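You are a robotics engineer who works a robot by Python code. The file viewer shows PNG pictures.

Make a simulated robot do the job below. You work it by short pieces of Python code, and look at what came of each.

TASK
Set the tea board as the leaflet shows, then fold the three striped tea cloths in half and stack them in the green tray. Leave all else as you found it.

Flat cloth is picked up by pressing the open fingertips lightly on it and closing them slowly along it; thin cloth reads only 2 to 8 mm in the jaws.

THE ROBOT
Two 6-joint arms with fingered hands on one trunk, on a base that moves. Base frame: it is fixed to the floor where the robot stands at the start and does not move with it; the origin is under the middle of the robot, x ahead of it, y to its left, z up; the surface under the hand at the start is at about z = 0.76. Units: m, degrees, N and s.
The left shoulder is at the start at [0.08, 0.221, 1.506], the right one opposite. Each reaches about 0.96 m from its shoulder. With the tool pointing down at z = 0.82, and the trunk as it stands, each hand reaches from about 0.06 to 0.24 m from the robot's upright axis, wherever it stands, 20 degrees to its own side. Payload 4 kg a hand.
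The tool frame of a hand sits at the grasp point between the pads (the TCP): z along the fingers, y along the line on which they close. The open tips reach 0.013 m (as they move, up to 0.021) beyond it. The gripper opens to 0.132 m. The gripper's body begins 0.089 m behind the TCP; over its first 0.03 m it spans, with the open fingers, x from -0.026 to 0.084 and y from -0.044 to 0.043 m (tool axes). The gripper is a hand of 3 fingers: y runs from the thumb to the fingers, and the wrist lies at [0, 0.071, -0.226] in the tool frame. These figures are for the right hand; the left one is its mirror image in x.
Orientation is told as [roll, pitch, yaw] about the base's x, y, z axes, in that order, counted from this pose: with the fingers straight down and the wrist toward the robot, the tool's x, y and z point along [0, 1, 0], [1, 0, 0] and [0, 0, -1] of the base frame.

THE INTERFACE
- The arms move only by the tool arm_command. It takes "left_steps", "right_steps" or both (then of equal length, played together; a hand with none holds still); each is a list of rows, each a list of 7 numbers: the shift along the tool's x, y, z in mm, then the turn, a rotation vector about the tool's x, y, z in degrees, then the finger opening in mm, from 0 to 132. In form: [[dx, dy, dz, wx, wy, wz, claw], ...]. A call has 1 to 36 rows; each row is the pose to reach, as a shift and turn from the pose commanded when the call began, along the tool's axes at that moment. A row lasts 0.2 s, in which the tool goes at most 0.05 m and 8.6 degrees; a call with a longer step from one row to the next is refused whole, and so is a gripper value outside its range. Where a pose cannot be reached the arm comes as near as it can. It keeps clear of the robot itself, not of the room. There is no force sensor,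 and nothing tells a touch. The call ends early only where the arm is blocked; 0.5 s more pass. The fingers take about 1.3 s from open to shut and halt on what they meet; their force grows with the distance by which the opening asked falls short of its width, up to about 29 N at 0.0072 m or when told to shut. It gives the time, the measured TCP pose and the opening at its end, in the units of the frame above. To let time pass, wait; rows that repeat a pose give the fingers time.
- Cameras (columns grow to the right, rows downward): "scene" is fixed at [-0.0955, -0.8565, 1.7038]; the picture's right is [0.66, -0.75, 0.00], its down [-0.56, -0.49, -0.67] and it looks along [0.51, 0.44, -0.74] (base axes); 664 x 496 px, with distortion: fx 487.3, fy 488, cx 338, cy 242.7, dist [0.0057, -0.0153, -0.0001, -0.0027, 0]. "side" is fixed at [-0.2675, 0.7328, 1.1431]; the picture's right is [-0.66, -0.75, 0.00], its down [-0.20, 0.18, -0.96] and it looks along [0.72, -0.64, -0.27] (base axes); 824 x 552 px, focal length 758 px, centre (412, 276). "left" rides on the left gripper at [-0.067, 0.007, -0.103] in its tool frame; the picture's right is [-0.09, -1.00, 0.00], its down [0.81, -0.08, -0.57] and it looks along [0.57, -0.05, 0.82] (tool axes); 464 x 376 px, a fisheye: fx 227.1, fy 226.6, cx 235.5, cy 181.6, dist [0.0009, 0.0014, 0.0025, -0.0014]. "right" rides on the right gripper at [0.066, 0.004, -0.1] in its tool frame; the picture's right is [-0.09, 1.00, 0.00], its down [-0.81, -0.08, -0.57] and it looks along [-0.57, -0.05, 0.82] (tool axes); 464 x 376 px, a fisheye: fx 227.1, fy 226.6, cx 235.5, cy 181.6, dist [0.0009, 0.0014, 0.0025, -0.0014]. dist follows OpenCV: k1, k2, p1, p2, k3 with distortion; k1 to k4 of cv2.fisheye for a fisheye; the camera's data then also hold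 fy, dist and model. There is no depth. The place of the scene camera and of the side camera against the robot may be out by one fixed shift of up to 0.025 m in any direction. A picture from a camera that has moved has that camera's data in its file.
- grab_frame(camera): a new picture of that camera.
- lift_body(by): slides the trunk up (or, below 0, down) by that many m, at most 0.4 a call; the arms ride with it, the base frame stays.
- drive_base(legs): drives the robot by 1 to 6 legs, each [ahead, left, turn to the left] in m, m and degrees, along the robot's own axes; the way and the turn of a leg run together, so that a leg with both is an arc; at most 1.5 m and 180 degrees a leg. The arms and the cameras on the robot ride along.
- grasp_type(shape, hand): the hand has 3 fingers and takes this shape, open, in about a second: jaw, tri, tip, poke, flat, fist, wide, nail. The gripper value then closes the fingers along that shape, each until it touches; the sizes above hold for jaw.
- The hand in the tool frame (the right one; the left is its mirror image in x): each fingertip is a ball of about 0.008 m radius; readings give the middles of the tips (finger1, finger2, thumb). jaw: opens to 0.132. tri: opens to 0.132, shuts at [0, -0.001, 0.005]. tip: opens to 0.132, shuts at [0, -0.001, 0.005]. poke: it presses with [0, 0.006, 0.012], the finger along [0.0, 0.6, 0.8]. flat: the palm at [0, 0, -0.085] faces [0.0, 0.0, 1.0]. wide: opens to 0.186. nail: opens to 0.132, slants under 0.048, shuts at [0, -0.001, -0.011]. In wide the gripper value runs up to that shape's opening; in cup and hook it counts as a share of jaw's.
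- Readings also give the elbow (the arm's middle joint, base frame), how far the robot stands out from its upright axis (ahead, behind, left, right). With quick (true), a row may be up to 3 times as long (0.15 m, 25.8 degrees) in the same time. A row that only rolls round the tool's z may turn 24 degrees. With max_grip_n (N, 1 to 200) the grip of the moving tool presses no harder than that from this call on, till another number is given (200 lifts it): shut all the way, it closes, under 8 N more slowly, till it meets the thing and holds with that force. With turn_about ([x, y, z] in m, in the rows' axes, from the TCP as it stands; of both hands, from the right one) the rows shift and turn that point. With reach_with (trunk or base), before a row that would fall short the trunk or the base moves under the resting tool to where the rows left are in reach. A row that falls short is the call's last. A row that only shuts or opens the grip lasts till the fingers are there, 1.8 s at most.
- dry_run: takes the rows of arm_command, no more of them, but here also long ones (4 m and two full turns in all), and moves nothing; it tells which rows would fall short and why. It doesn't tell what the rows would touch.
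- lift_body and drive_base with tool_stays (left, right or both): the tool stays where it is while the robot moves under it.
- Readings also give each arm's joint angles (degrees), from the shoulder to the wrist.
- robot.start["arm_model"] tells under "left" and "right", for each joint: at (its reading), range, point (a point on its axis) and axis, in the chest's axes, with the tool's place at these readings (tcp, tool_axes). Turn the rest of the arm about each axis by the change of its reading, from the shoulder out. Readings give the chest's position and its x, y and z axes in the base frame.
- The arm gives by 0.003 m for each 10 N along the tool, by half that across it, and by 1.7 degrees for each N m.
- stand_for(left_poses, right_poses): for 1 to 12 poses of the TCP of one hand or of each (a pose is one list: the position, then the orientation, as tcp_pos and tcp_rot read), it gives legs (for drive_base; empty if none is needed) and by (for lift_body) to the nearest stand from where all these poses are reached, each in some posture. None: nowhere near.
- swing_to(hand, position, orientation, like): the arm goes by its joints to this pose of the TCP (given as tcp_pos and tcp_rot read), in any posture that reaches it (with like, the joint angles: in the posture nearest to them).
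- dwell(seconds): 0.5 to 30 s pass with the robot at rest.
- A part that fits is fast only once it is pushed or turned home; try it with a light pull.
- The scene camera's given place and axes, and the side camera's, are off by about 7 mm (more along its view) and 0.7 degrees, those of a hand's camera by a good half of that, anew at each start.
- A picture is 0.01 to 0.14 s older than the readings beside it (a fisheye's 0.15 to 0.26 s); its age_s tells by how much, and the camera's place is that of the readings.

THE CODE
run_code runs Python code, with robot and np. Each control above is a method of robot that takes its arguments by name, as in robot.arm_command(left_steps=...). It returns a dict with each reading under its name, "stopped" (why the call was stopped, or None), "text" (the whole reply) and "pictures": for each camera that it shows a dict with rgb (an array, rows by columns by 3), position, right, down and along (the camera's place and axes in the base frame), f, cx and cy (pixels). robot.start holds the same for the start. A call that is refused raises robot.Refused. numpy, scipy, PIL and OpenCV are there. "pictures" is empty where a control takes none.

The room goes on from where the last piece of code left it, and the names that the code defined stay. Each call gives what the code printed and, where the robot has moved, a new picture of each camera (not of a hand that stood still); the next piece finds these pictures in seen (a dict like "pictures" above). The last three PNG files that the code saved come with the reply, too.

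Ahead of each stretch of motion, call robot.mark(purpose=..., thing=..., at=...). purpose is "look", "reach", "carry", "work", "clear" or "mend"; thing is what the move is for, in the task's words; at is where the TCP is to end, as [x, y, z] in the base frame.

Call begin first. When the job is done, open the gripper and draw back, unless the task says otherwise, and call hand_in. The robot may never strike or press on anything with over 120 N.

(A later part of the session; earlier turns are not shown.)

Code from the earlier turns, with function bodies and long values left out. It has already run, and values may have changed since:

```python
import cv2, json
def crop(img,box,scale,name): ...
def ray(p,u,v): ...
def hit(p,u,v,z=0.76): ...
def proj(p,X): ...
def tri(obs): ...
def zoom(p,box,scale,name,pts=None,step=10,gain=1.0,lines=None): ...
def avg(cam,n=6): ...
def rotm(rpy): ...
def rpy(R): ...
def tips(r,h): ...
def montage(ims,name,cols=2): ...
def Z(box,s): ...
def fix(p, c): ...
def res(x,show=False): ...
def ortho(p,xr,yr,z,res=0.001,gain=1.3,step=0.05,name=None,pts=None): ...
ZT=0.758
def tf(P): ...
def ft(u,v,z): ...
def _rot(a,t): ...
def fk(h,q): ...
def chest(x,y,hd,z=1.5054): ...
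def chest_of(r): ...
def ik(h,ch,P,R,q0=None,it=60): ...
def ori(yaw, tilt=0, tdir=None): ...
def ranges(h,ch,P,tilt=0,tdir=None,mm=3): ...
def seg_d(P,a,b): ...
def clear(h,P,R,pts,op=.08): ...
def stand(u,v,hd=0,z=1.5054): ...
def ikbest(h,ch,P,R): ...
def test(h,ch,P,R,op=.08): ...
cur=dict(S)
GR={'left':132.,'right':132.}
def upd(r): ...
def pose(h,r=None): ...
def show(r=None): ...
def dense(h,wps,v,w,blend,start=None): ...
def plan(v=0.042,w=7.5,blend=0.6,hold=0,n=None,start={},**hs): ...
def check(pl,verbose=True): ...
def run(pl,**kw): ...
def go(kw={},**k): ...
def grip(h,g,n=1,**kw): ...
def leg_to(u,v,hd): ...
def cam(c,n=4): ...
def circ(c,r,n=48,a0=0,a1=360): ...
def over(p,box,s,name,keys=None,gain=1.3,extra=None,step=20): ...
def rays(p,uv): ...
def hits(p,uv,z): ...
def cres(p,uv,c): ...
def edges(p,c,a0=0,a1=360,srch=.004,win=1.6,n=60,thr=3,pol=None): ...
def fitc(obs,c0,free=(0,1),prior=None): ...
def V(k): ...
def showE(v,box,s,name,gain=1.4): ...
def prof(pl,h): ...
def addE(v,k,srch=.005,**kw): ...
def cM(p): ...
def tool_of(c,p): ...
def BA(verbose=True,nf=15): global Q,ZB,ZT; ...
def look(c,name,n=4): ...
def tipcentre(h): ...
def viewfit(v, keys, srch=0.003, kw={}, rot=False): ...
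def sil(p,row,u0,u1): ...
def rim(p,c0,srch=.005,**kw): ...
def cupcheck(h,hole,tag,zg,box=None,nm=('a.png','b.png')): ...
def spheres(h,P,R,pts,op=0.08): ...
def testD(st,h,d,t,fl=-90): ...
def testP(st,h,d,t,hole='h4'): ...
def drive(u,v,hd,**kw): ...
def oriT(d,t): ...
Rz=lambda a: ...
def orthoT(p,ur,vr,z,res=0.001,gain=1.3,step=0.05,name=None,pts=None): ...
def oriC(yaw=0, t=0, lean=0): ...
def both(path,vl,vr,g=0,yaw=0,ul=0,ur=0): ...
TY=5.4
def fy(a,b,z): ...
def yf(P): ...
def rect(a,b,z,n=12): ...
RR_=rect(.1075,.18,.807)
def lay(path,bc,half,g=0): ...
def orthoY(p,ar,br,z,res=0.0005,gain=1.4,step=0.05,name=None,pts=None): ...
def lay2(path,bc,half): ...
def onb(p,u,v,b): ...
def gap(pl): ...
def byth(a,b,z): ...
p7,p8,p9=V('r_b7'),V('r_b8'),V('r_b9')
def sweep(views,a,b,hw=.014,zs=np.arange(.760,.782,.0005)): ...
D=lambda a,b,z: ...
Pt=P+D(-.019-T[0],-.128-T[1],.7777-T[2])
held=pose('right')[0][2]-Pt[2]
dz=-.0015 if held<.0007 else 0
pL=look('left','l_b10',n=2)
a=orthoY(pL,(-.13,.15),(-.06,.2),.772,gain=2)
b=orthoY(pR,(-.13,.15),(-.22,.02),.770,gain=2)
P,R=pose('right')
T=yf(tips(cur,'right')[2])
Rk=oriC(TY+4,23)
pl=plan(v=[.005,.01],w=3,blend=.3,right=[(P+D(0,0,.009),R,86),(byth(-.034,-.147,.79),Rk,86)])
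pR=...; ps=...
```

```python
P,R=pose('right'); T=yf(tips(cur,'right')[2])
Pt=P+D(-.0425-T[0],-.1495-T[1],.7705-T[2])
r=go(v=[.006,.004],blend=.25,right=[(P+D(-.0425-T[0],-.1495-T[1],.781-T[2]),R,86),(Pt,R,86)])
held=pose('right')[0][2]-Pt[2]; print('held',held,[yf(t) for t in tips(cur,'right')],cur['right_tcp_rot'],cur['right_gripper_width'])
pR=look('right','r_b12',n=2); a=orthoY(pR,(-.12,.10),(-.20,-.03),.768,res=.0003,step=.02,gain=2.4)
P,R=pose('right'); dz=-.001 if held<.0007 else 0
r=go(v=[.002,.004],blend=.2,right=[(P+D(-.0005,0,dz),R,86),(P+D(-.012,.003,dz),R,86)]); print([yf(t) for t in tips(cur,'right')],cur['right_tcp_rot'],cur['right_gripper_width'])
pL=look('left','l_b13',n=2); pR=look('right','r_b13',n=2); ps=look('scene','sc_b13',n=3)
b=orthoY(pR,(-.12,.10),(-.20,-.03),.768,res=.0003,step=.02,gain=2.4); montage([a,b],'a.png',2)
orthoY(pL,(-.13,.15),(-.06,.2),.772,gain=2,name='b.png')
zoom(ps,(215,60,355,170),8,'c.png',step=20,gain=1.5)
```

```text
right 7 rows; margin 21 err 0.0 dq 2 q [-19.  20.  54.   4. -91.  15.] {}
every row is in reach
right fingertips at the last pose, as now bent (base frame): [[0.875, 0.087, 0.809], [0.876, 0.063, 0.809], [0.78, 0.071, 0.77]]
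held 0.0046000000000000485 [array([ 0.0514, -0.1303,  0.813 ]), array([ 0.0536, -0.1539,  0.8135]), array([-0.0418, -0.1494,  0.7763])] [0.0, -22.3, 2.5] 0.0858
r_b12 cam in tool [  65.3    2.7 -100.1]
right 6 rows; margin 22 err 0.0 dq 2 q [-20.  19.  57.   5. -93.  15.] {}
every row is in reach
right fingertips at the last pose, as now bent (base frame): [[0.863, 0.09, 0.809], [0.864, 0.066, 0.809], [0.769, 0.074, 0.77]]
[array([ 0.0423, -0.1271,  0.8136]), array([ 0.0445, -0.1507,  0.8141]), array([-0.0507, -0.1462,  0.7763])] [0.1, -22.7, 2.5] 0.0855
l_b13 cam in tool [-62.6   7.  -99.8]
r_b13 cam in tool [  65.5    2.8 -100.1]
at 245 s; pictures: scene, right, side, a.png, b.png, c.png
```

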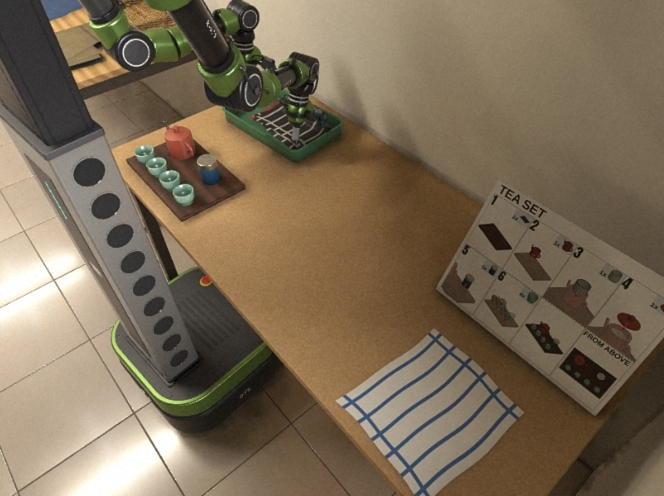

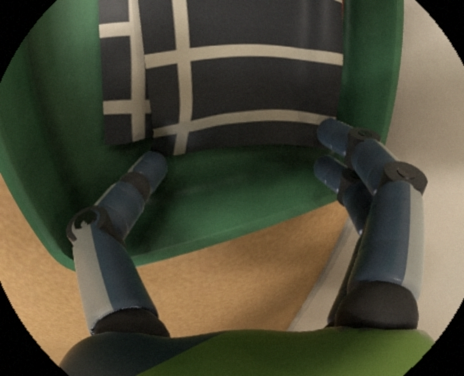

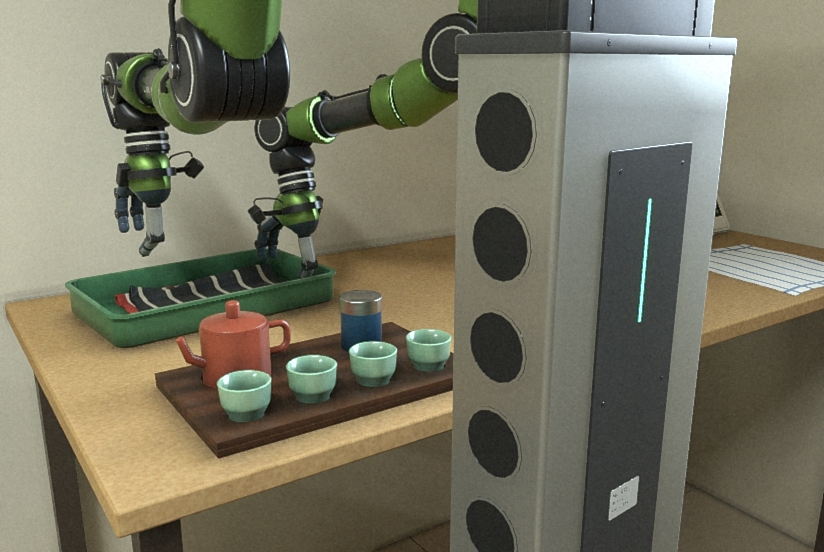

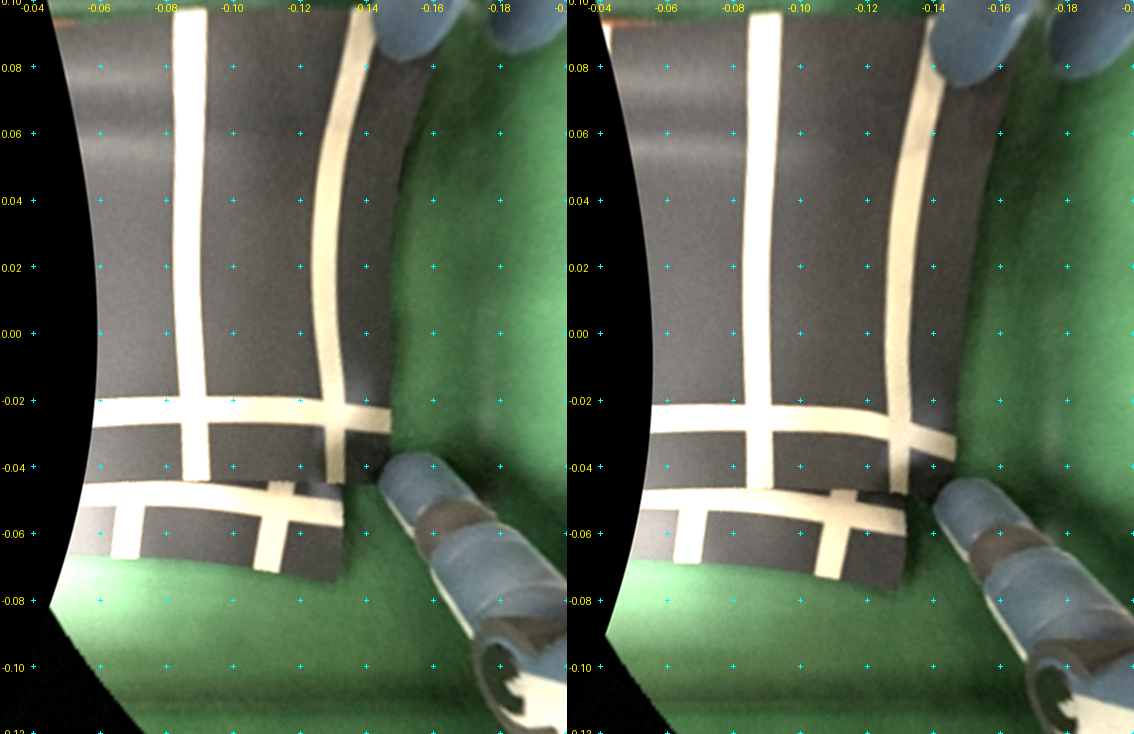

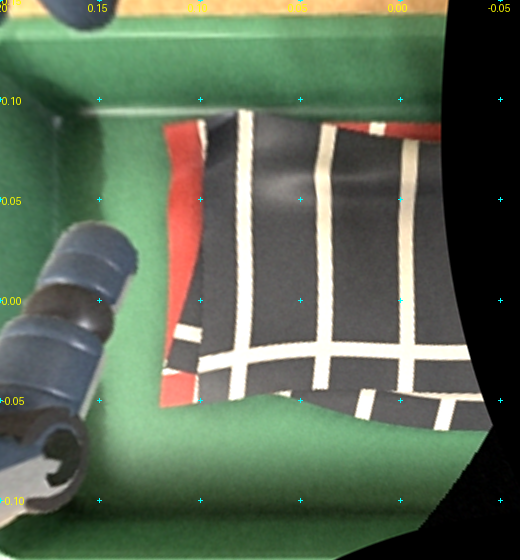

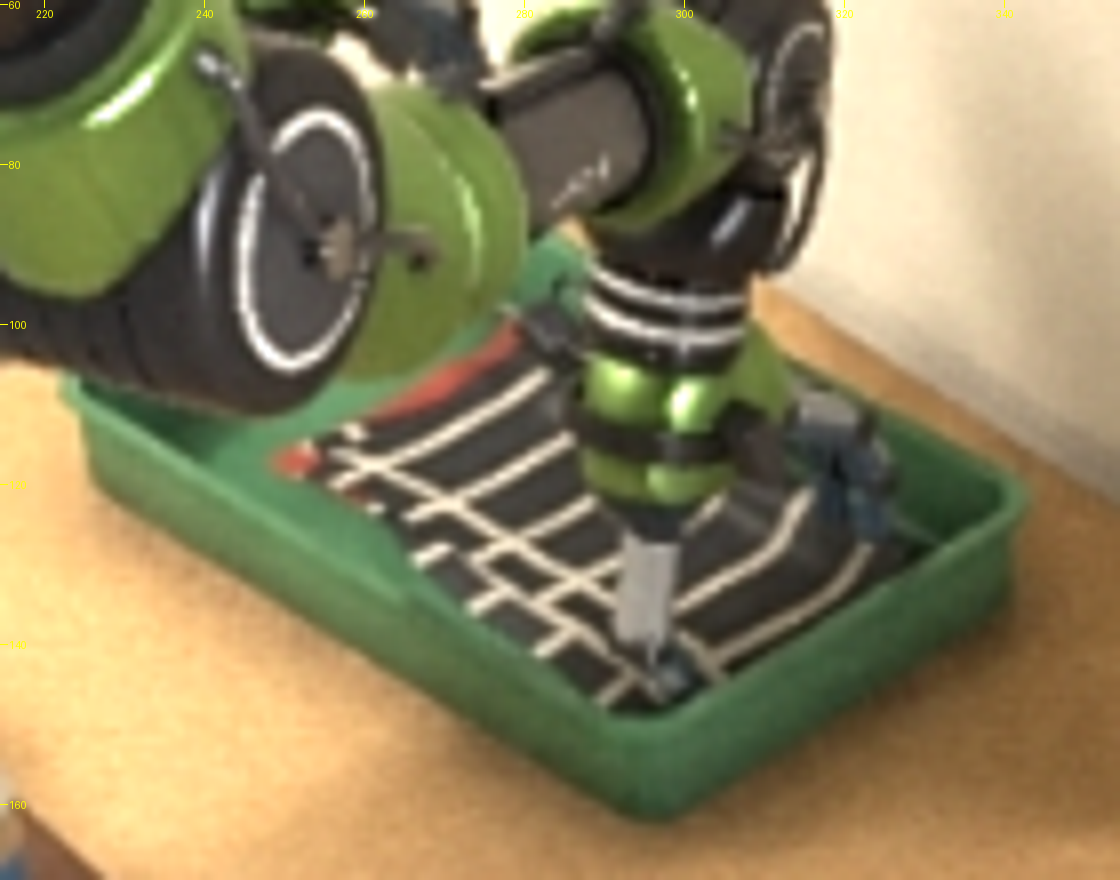

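```python
P,R=pose('right')
r=go(v=[.003,.004],blend=.2,right=[(P+D(-.002,0,.0025),R,86),(P+D(-.0135,.003,.0025),R,86)]); print([yf(t) for t in tips(cur,'right')],cur['right_tcp_rot'],cur['right_gripper_width'])
pL=look('left','l_b14',n=2); pR=look('right','r_b14',n=2); ps=look('scene','sc_b14',n=3)
a=orthoY(V('r_b13'),(-.12,.10),(-.20,-.03),.770,res=.0003,step=.02,gain=2.4);b=orthoY(pR,(-.12,.10),(-.20,-.03),.770,res=.0003,step=.02,gain=2.4); montage([a,b],'a.png',2)
orthoY(pL,(-.13,.15),(-.06,.2),.772,gain=2,name='b.png')
zoom(ps,(215,60,355,170),8,'c.png',step=20,gain=1.5,pts=proj(ps,RR_))
```

```text
right 7 rows; margin 21 err 0.0 dq 1 q [-21.  17.  61.   5. -94.  16.] {}
every row is in reach
right fingertips at the last pose, as now bent (base frame): [[0.85, 0.093, 0.811], [0.851, 0.07, 0.811], [0.756, 0.078, 0.772]]
[array([ 0.027 , -0.1242,  0.8145]), array([ 0.0293, -0.1478,  0.8151]), array([-0.0675, -0.1435,  0.7759])] [0.0, -22.7, 2.5] 0.0876
l_b14 cam in tool [-62.7   7.1 -99.7]
r_b14 cam in tool [  65.4    2.7 -100. ]
at 246 s; pictures: scene, right, side, a.png, b.png, c.png
```

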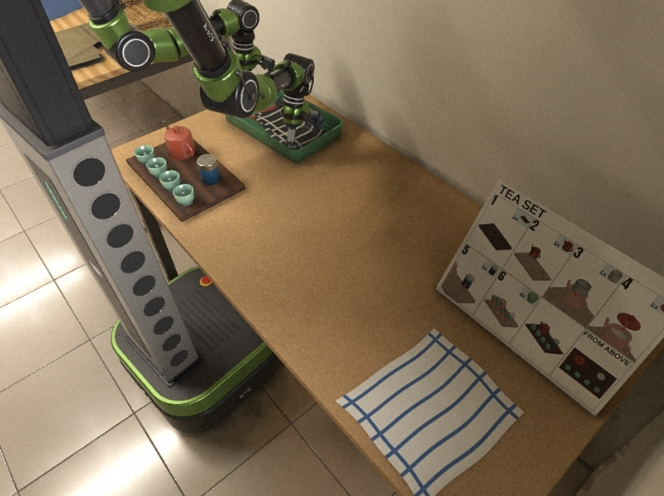

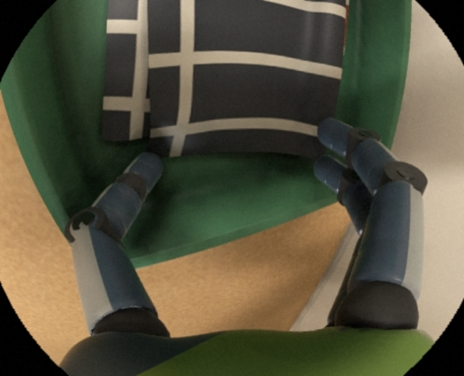

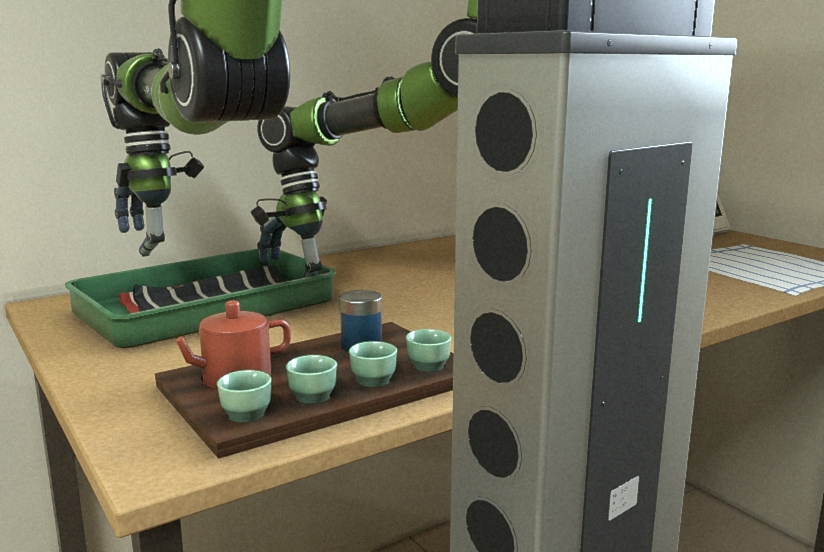

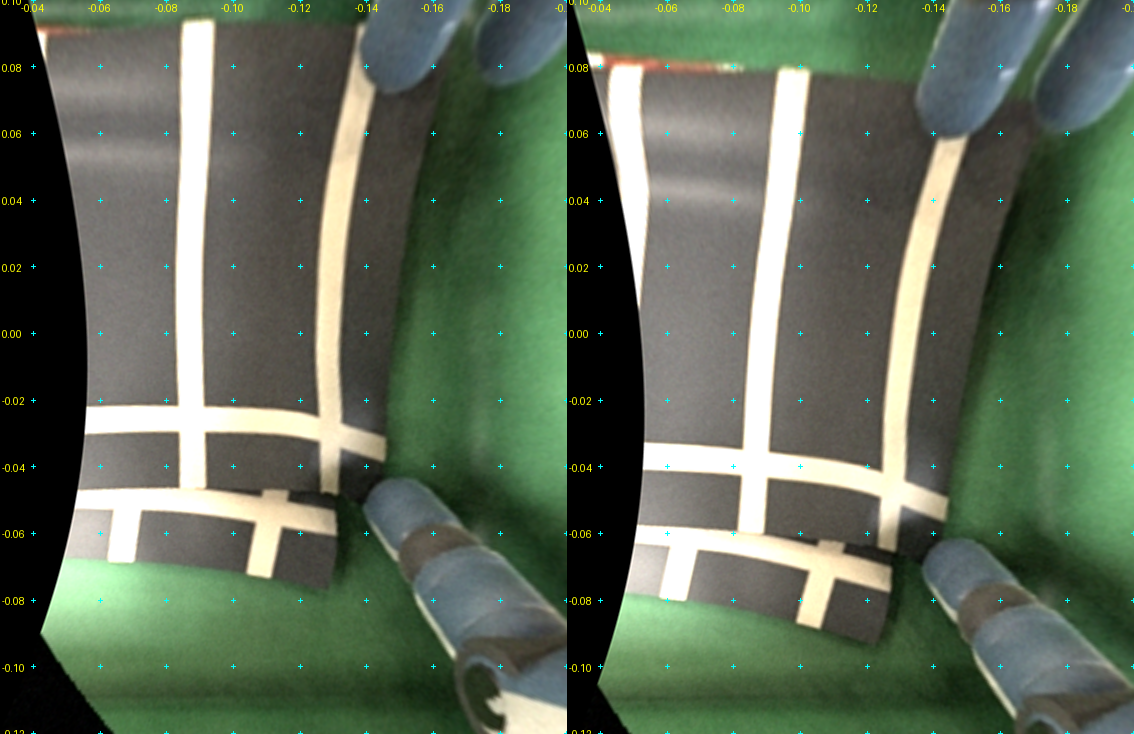

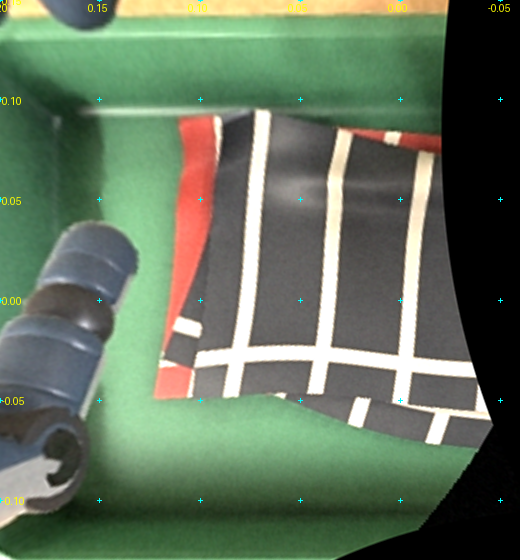

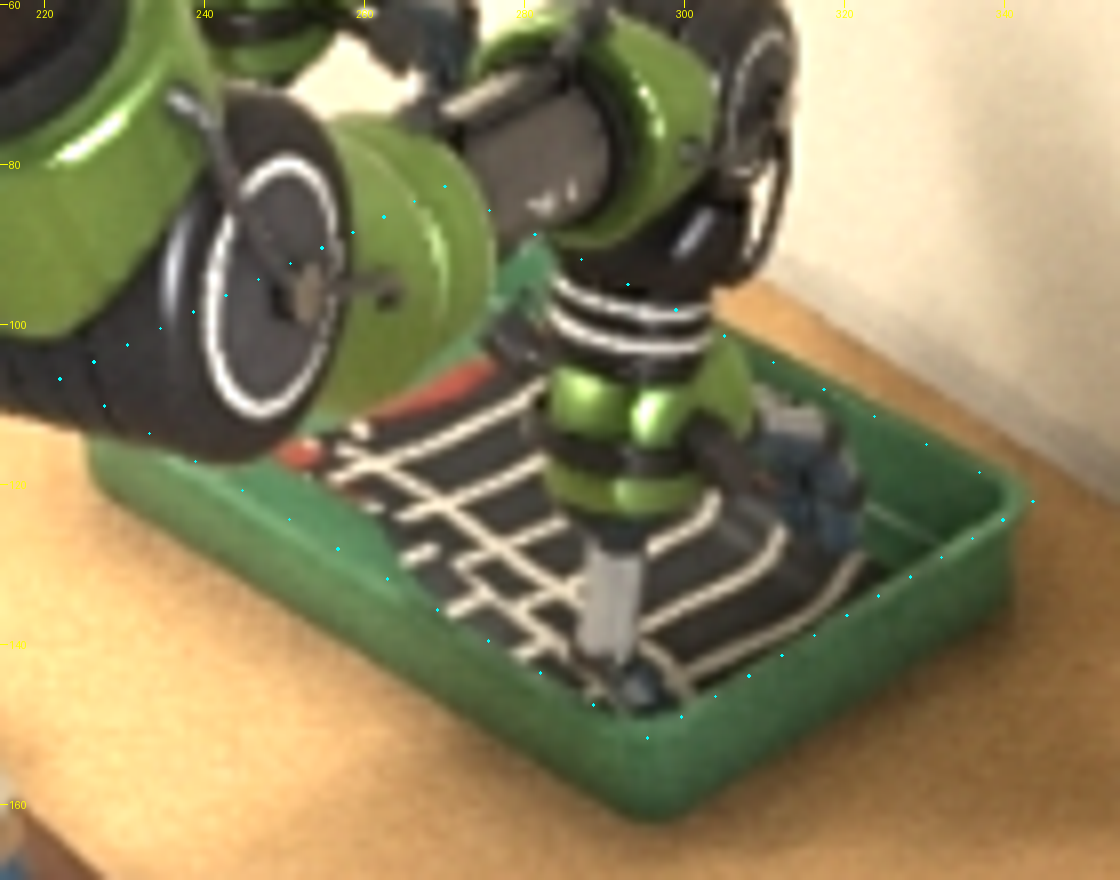

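```python
P,R=pose('right'); Y=yf(P); print(Y,yf(pose('left')[0]))
pl=plan(v={'left':[.012,.02],'right':[.012,.03,.035]},w=6,blend=.4,left=[(fy(-.005,.085,.905),oriC(TY,32),39),(fy(-.06,-.038,.925),oriC(TY,34),40)],right=[(P+D(.003,.002,.022),R,84),(fy(Y[0]-.002,Y[1]-.012,.885),oriC(TY+2,29),62),(fy(-.06,-.249,.925),oriC(TY,34),40)])
ok=check(pl); g=gap(pl); print(g)
for (P1,_,_),(P2,_,_) in zip(pl[1]['left'],pl[1]['right']): print(yf(P1),yf(P2))
```

```text
[-0.0209 -0.1397  0.8002] [0.0196 0.0903 0.8855]
left 12 rows; margin 8 err 0.0 dq 3 q [ -26.    2.   99.    3. -107.   27.] {}
right 12 rows; margin 7 err 0.0 dq 7 q [  -9.   -4.  105.    1. -108.   10.] {}
every row is in reach
left fingertips at the last pose, as now bent (base frame): [[0.792, 0.17, 0.936], [0.792, 0.194, 0.936], [0.746, 0.183, 0.906]]
right fingertips at the last pose, as now bent (base frame): [[0.803, -0.018, 0.945], [0.802, -0.042, 0.945], [0.716, -0.027, 0.887]]
(0.01, 6, 'cam', 'cam')
[0.0174 0.0898 0.8872] [-0.0206 -0.1395  0.8023]
[0.0111 0.0885 0.8922] [-0.0199 -0.1389  0.8084]
[0.0022 0.0865 0.8992] [-0.0188 -0.1383  0.8175]
[-0.0063  0.0804  0.9051] [-0.0189 -0.1399  0.8315]
[-0.0141  0.0646  0.9083] [-0.0203 -0.1443  0.8518]
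[-0.0218  0.0475  0.9111] [-0.0223 -0.1498  0.8725]
[-0.0295  0.0302  0.9139] [-0.027  -0.1625  0.8881]
[-0.0372  0.013   0.9167] [-0.035  -0.1835  0.8981]
[-0.0449 -0.0043  0.9195] [-0.0435 -0.2057  0.9072]
[-0.0527 -0.0215  0.9223] [-0.052  -0.2278  0.9163]
[-0.0581 -0.0339  0.9243] [-0.058  -0.2437  0.9228]
[-0.06  -0.038  0.925] [-0.06  -0.249  0.925]
at 246 s; pictures: scene, side
```

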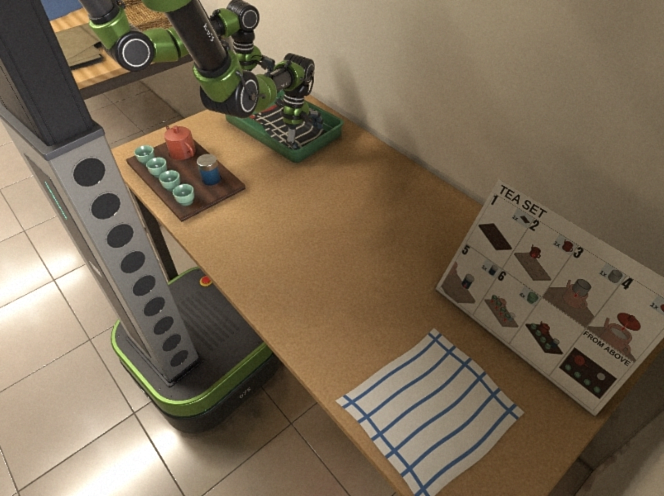

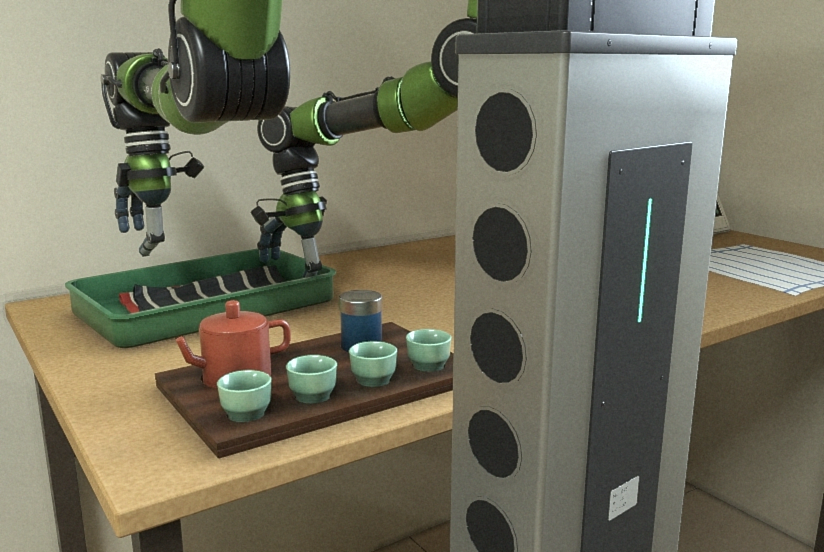

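```python
pl=plan(v={'left':[.006,.028],'right':[.012,.03,.035]},w=6,blend=.4,left=[(fy(-.002,.088,.905),oriC(TY,32),39),(fy(-.06,-.028,.925),oriC(TY,34),40)],right=[(P+D(.003,.002,.022),R,84),(fy(Y[0]-.002,Y[1]-.014,.88),oriC(TY+2,29),62),(fy(-.06,-.249,.925),oriC(TY,34),40)])
ok=check(pl); g=gap(pl); print(g)
if ok and g[0]>.018:
    robot.mark(purpose='clear',thing='black striped tea cloth',at=[float(x) for x in fy(-.06,-.249,.925)])
    r=run(pl); show()
    pL=look('left','l_b15',n=3); pR=look('right','r_b15',n=3); ps=look('scene','sc_b15',n=4); pd=look('side','sd_b15',n=4)
    a=orthoY(pL,(-.13,.15),(-.2,.2),.772,gain=2,res=.0004,name='a.png')
    zoom(pd,(50,200,370,360),4,'b.png',step=20,gain=1.3)
    zoom(ps,(215,60,355,170),8,'c.png',step=20,gain=1.5)
```

```text
left 12 rows; margin 8 err 0.0 dq 4 q [ -25.    1.  100.    3. -107.   25.] {}
right 12 rows; margin 7 err 0.0 dq 7 q [  -9.   -4.  105.    1. -108.   10.] {}
every row is in reach
left fingertips at the last pose, as now bent (base frame): [[0.792, 0.18, 0.936], [0.792, 0.204, 0.936], [0.746, 0.193, 0.906]]
right fingertips at the last pose, as now bent (base frame): [[0.803, -0.018, 0.945], [0.802, -0.042, 0.945], [0.716, -0.027, 0.887]]
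(0.031, 11, 'cam', 'cam')
left [0.7668, 0.1922, 0.9249] [-0.2, -34.1, -1.3] w 0.0405 q [-25.0, 0.9, 0.0, 100.6, 2.8, -106.7, 25.7]
right [0.757, -0.029, 0.9205] [0.2, -34.5, -2.0] w 0.0405 q [-9.2, -4.8, 0.0, 106.0, 1.1, -106.5, 9.9]
t 249.9 base [0.2639, 0.1502, -1.7] chest [0.2681, 0.1483, 1.4952] stopped None
l_b15 cam in tool [-61.7   7.2 -98.9]
r_b15 cam in tool [  65.3    2.3 -100.2]
at 250 s; pictures: scene, right, left, side, a.png, b.png, c.png
```

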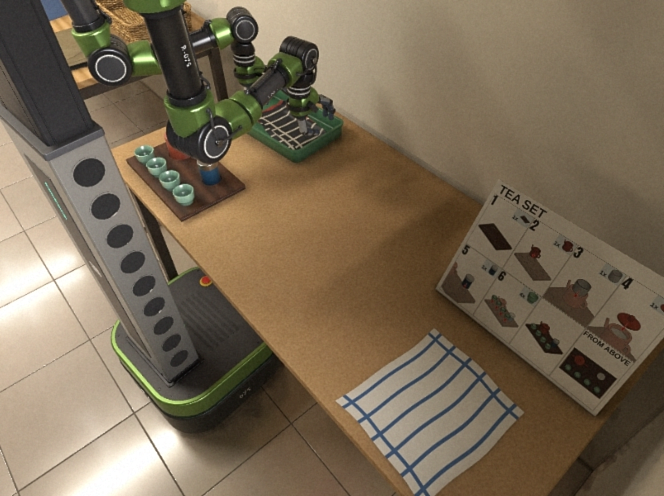

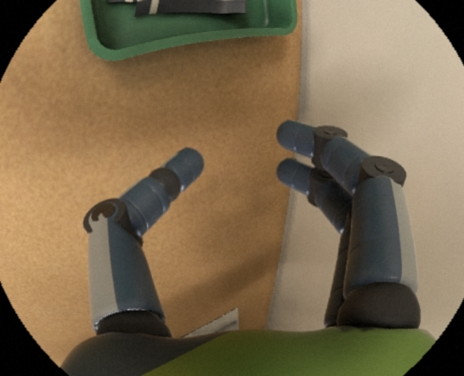

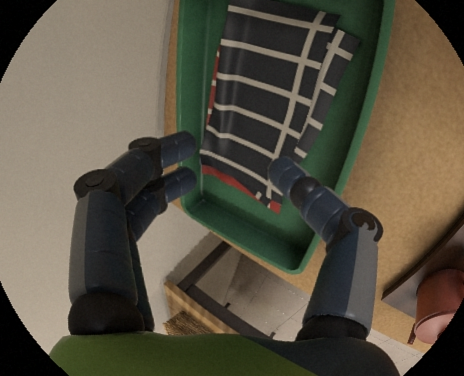

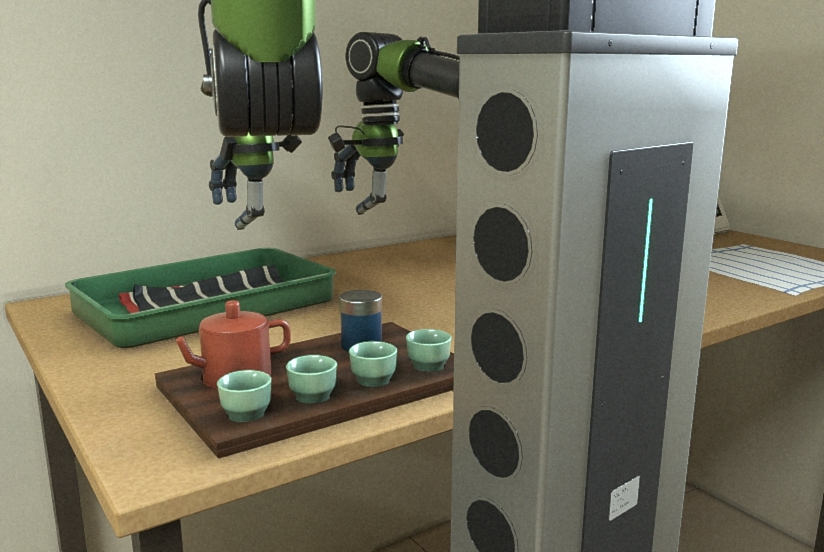

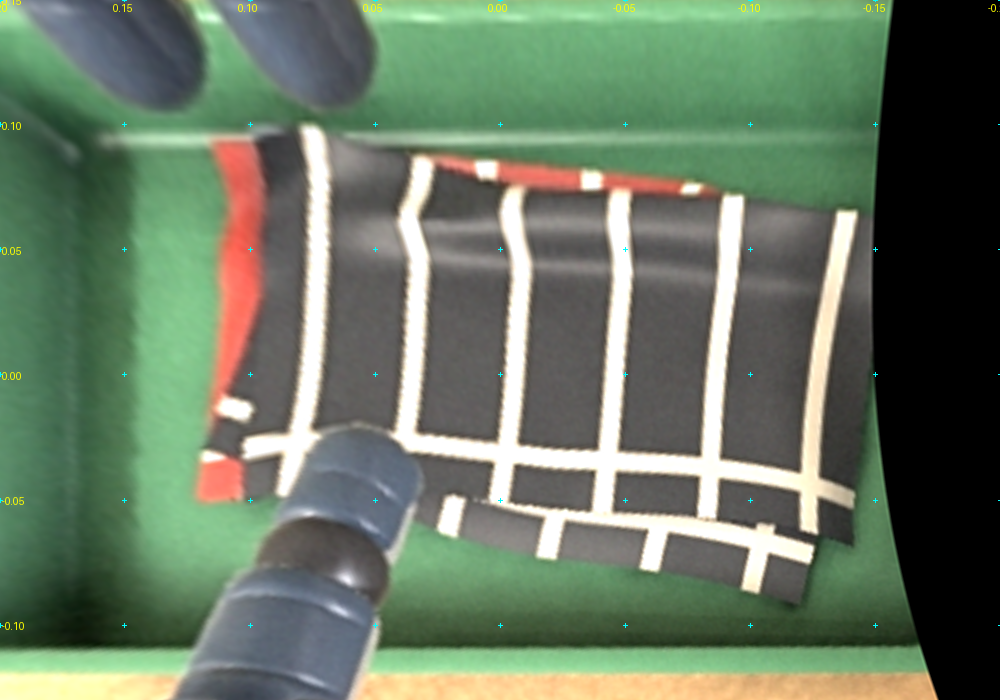

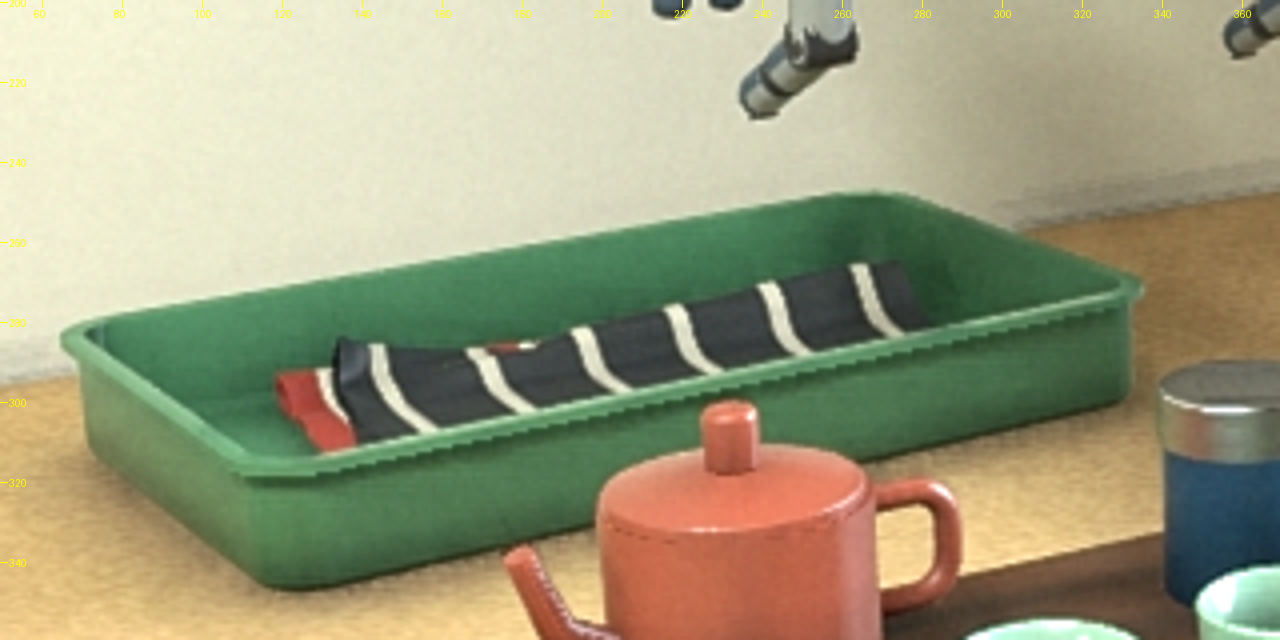

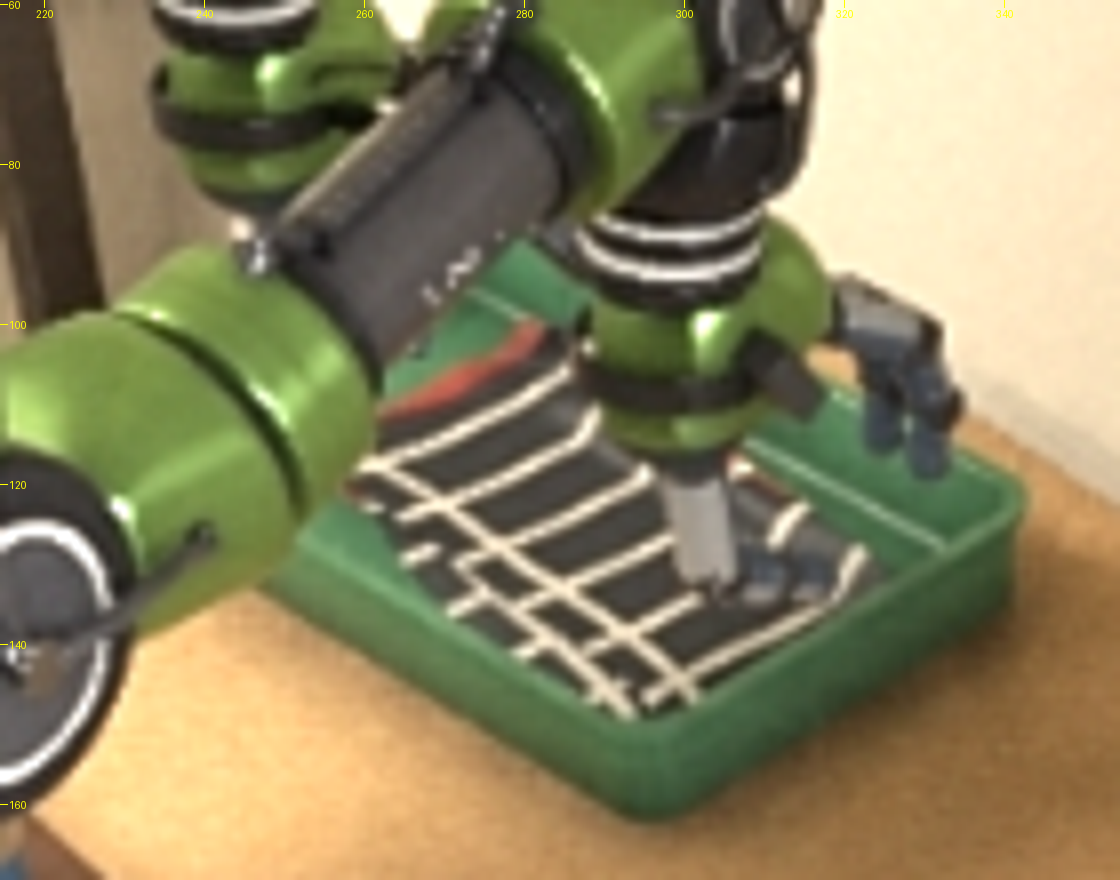

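```python
robot.mark(purpose='reach',thing='white striped tea cloth',at=[float(x) for x in ft(.422,-.775,.773)])
r=drive(-.06,-.585,-3); show(); print(tf(pose('left')[0]),tf(pose('right')[0]))
pL=look('left','l_w0',n=3); pR=look('right','r_w0',n=3)
a=orthoT(pL,(0.25,0.62),(-0.85,-0.48),ZT+0.003,res=0.0006,gain=1.3); b=orthoT(pR,(0.25,0.62),(-0.85,-0.48),ZT+0.003,res=0.0006,gain=1.3)
montage([a,b],'a.png',2)
```

```text
leg [-0.319 -0.761  0.   ] -8.3 -> [-0.0529 -0.5842  0.    ] -2.0999999999999996 None
left [0.3756, -0.5962, 0.9248] [-0.2, -34.1, -9.2] w 0.0405 q [-25.0, 0.8, 0.0, 100.7, 2.8, -106.7, 25.6]
right [0.3358, -0.8142, 0.921] [0.2, -34.5, -9.8] w 0.0405 q [-9.3, -4.9, 0.0, 106.1, 1.1, -106.5, 9.9]
t 254.7 base [-0.1237, -0.5734, -9.1] chest [-0.1246, -0.5726, 1.4952] stopped None
[ 0.4455 -0.546   0.9248] [ 0.4325 -0.7672  0.921 ]
l_w0 cam in tool [-61.7   7.3 -98.7]
r_w0 cam in tool [  65.2    1.9 -100.1]
at 255 s; pictures: scene, right, left, side, a.png
```

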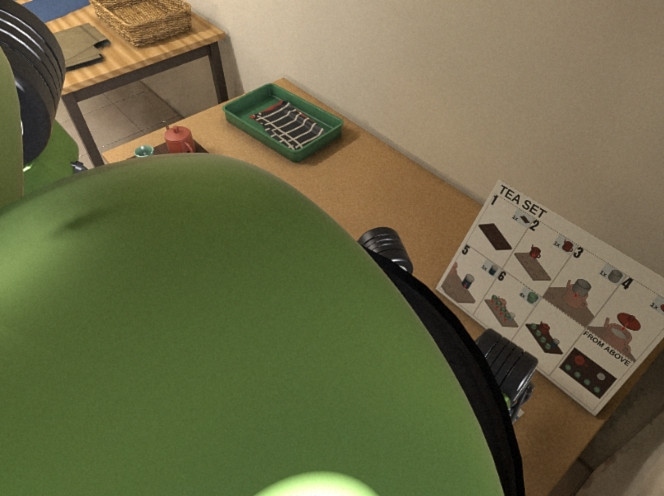

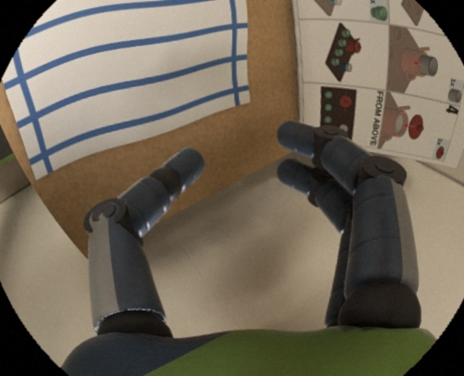

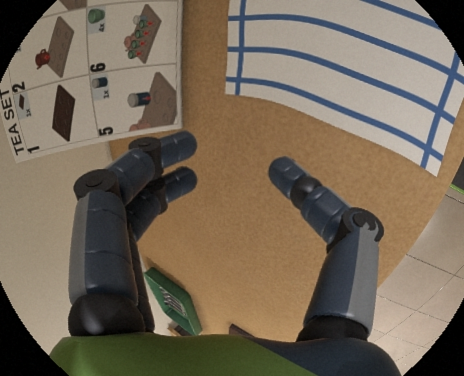

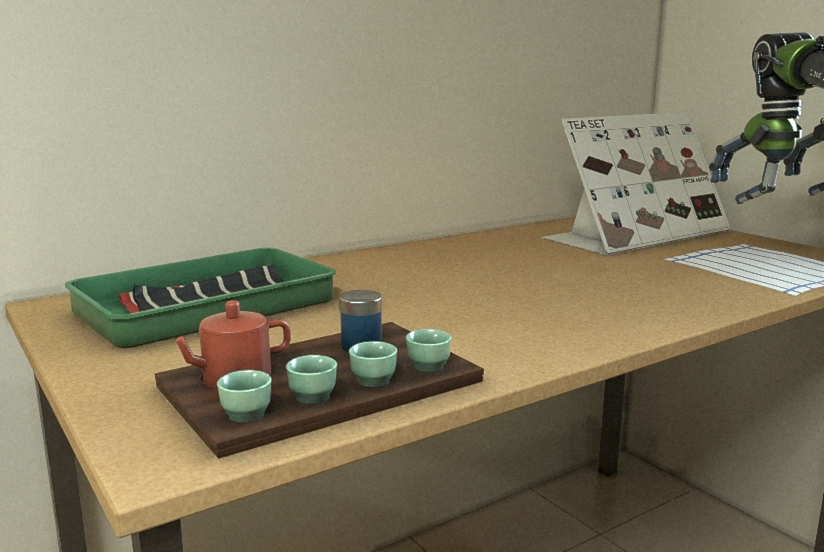

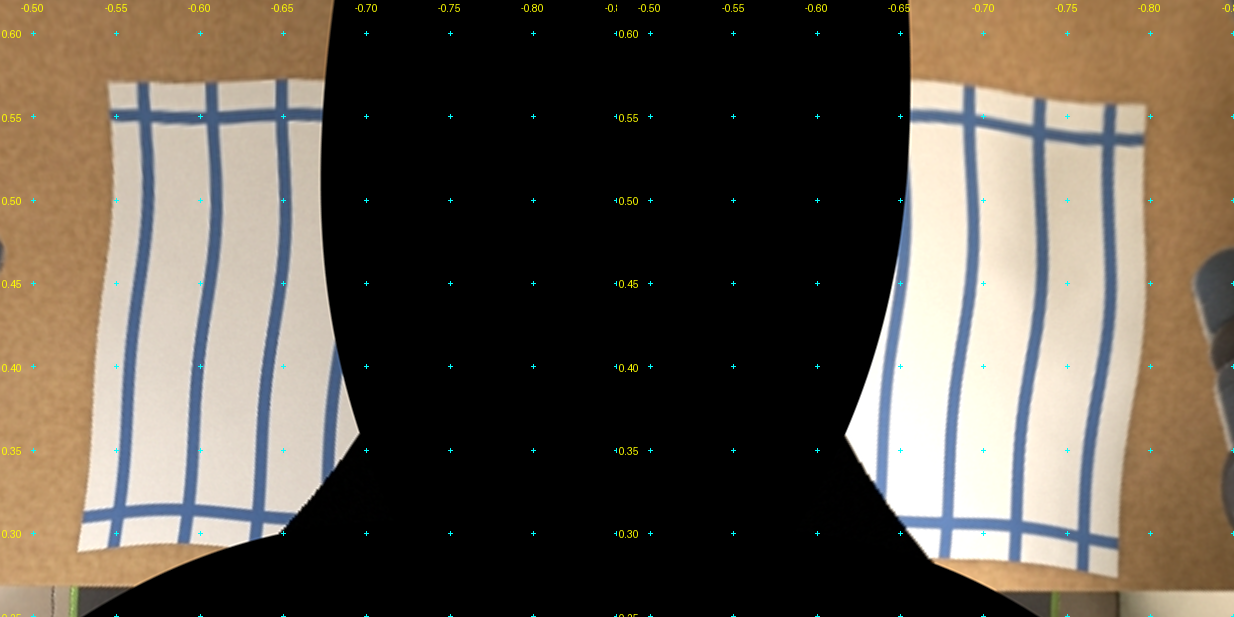

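```python
WY=-3
def wp(u,v): return [(ft(u+.012,v+.004,.87),oriC(WY,24),38),(ft(u+.006,v+.001,.825),oriC(WY,13),36),(ft(u,v,.785),oriC(WY,1.0),35)]
pl=plan(v=[.03,.025,.016],w=6,left=wp(.4305,-.5635),right=wp(.419,-.773)); ok=check(pl); g=gap(pl); print(g)
if ok and g[0]>.015:
    r=run(pl); show(); print(tf(pose('left')[0]),tf(pose('right')[0]))
    pL=look('left','l_w1',n=2); pR=look('right','r_w1',n=2)
    a=orthoT(pL,(0.25,0.6),(-0.70,-0.50),ZT+0.003,res=0.0005,gain=1.2,step=.05); b=orthoT(pR,(0.25,0.6),(-0.85,-0.65),ZT+0.003,res=0.0005,gain=1.1)
    montage([a,b],'a.png',2)
```

```text
left 9 rows; margin 7 err 0.0 dq 10 q [ -21.   28.   39.   13. -104.   19.] {}
right 9 rows; margin 3 err 0.0 dq 8 q [  -6.   19.   52.    5. -111.    7.] {}
every row is in reach
left fingertips at the last pose, as now bent (base frame): [[0.385, -0.628, 0.78], [0.389, -0.604, 0.78], [0.331, -0.606, 0.78]]
right fingertips at the last pose, as now bent (base frame): [[0.352, -0.81, 0.78], [0.347, -0.834, 0.78], [0.294, -0.812, 0.78]]
(0.02, 8, 'cam', 'cam')
left [0.3588, -0.611, 0.7851] [0.0, -1.3, -9.8] w 0.0369 q [-21.2, 26.0, 0.0, 42.5, 13.2, -104.8, 19.9]
right [0.3219, -0.8183, 0.7849] [-0.1, -1.0, -10.0] w 0.036 q [-6.0, 18.3, 0.0, 54.4, 4.4, -111.3, 7.0]
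t 257.0 base [-0.1237, -0.5734, -9.1] chest [-0.1226, -0.5724, 1.4952] stopped None
[ 0.4306 -0.5627  0.7851] [ 0.4192 -0.773   0.7849]
l_w1 cam in tool [ -63.4    6.5 -100.1]
r_w1 cam in tool [ 65.1   2.9 -99.5]
at 257 s; pictures: scene, right, left, side, a.png
```

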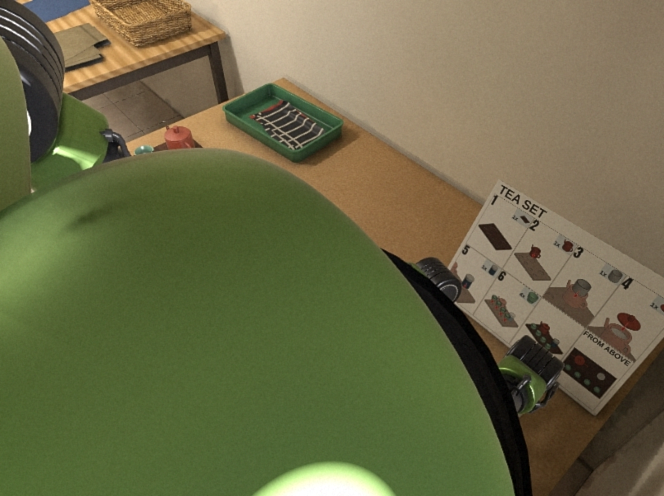

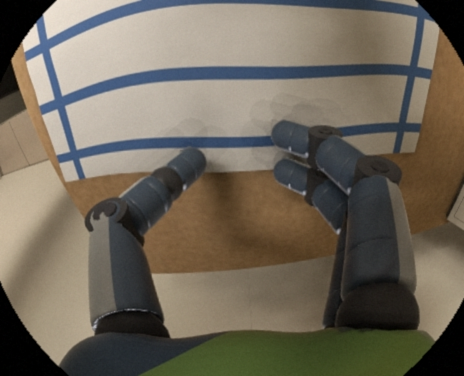

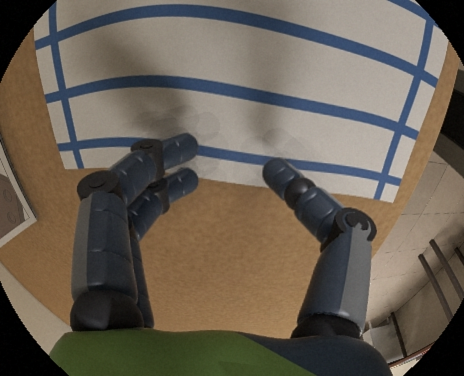

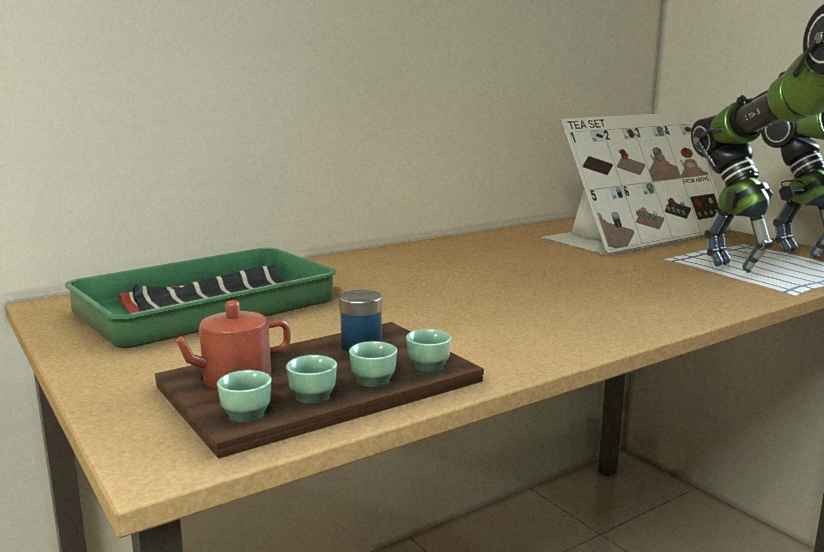

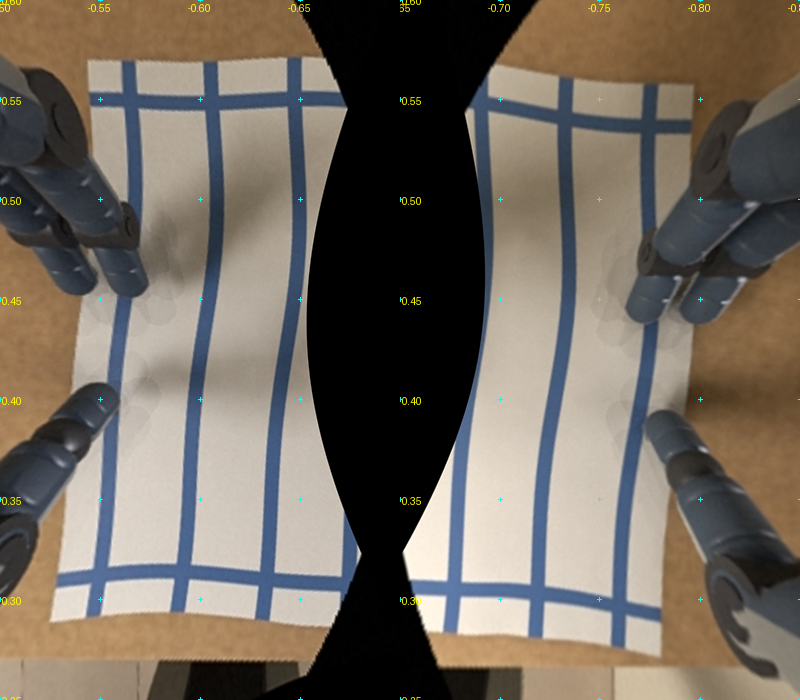

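```python
PL=tf(pose('left')[0]); PR=tf(pose('right')[0])
r=go(v=0.005,w=2,left=[(ft(PL[0],PL[1],.7712),oriC(WY,.9),35)],right=[(ft(PR[0]+.0005,PR[1],.7712),oriC(WY,.9),35)]); show()
TL,TR=tips(cur,'left'),tips(cur,'right'); print([tf(t) for t in TL],[tf(t) for t in TR])
if max(TL[:,2].max(),TR[:,2].max())<.7722 and min(pose('right')[0][2],pose('left')[0][2])>.7725:
    robot.mark(purpose='work',thing='white striped tea cloth',at=[float(x) for x in ft(PR[0],PR[1],.773)])
    N=8; rows=[[0,0,min(1.0,0.5*(i+1)),0,0,0,float(35*(1-(i+1)/N))] for i in range(N)]
    r=upd(robot.arm_command(left_steps=rows,right_steps=rows,max_grip_n=200)); GR['left']=GR['right']=0; show()
    print(tf(pose('left')[0]),tf(pose('right')[0]))
pL=look('left','l_w2',n=2); pR=look('right','r_w2',n=2); pd=look('side','sd_w2',n=2)
a=orthoT(pL,(0.25,0.6),(-0.70,-0.50),ZT+0.003,res=0.0005,gain=1.2,step=.05); b=orthoT(pR,(0.25,0.6),(-0.85,-0.65),ZT+0.003,res=0.0005,gain=1.1)
montage([a,b],'a.png',2)
a=zoom(pL,(150,20,330,230),3.6,'b.png',step=20,gain=1.4); b=zoom(pR,(150,20,330,230),3.6,'b.png',step=20,gain=1.3); montage([a,b],'b.png',2)
zoom(pd,(660,210,824,305),7,'c.png',step=20,gain=1.0)
```

```text
left 5 rows; margin 11 err 0.0 dq 3 q [-21.  30.  32.  13. -99.  18.] {}
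right 5 rows; margin 4 err 0.0 dq 2 q [  -6.   21.   48.    4. -107.    7.] {}
every row is in reach
left fingertips at the last pose, as now bent (base frame): [[0.383, -0.628, 0.766], [0.387, -0.604, 0.765], [0.332, -0.607, 0.767]]
right fingertips at the last pose, as now bent (base frame): [[0.349, -0.81, 0.766], [0.346, -0.834, 0.766], [0.296, -0.813, 0.766]]
left [0.3595, -0.6118, 0.7747] [0.0, -0.5, -10.3] w 0.0357 q [-21.2, 29.9, 0.0, 33.3, 12.9, -100.7, 18.2]
right [0.3227, -0.8177, 0.7753] [-0.2, -0.7, -10.0] w 0.036 q [-6.1, 20.1, 0.0, 49.6, 4.4, -108.7, 6.8]
t 258.5 base [-0.1237, -0.5734, -9.1] chest [-0.1249, -0.5718, 1.4955] stopped None
[array([ 0.454 , -0.578 ,  0.7701]), array([ 0.4573, -0.5523,  0.7699]), array([ 0.4048, -0.5614,  0.7705])] [array([ 0.4458, -0.7618,  0.7709]), array([ 0.4447, -0.7861,  0.7707]), array([ 0.3929, -0.7716,  0.7708])]
left [0.3616, -0.6133, 0.7722] [-0.1, -0.9, -10.4] w 0.0123 q [-21.3, 30.0, 0.0, 33.0, 12.8, -99.9, 18.1]
right [0.3249, -0.8182, 0.772] [-0.1, -1.3, -10.0] w 0.0102 q [-6.1, 20.0, 0.0, 49.6, 4.3, -107.8, 6.7]
t 262.0 base [-0.1237, -0.5734, -9.1] chest [-0.1229, -0.5725, 1.4953] stopped None
[ 0.4336 -0.5647  0.7722] [ 0.4222 -0.7725  0.772 ]
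l_w2 cam in tool [ -63.5    6.3 -100.1]
r_w2 cam in tool [ 65.1   3.  -99.5]
at 262 s; pictures: scene, right, left, side, a.png, b.png, c.png
```

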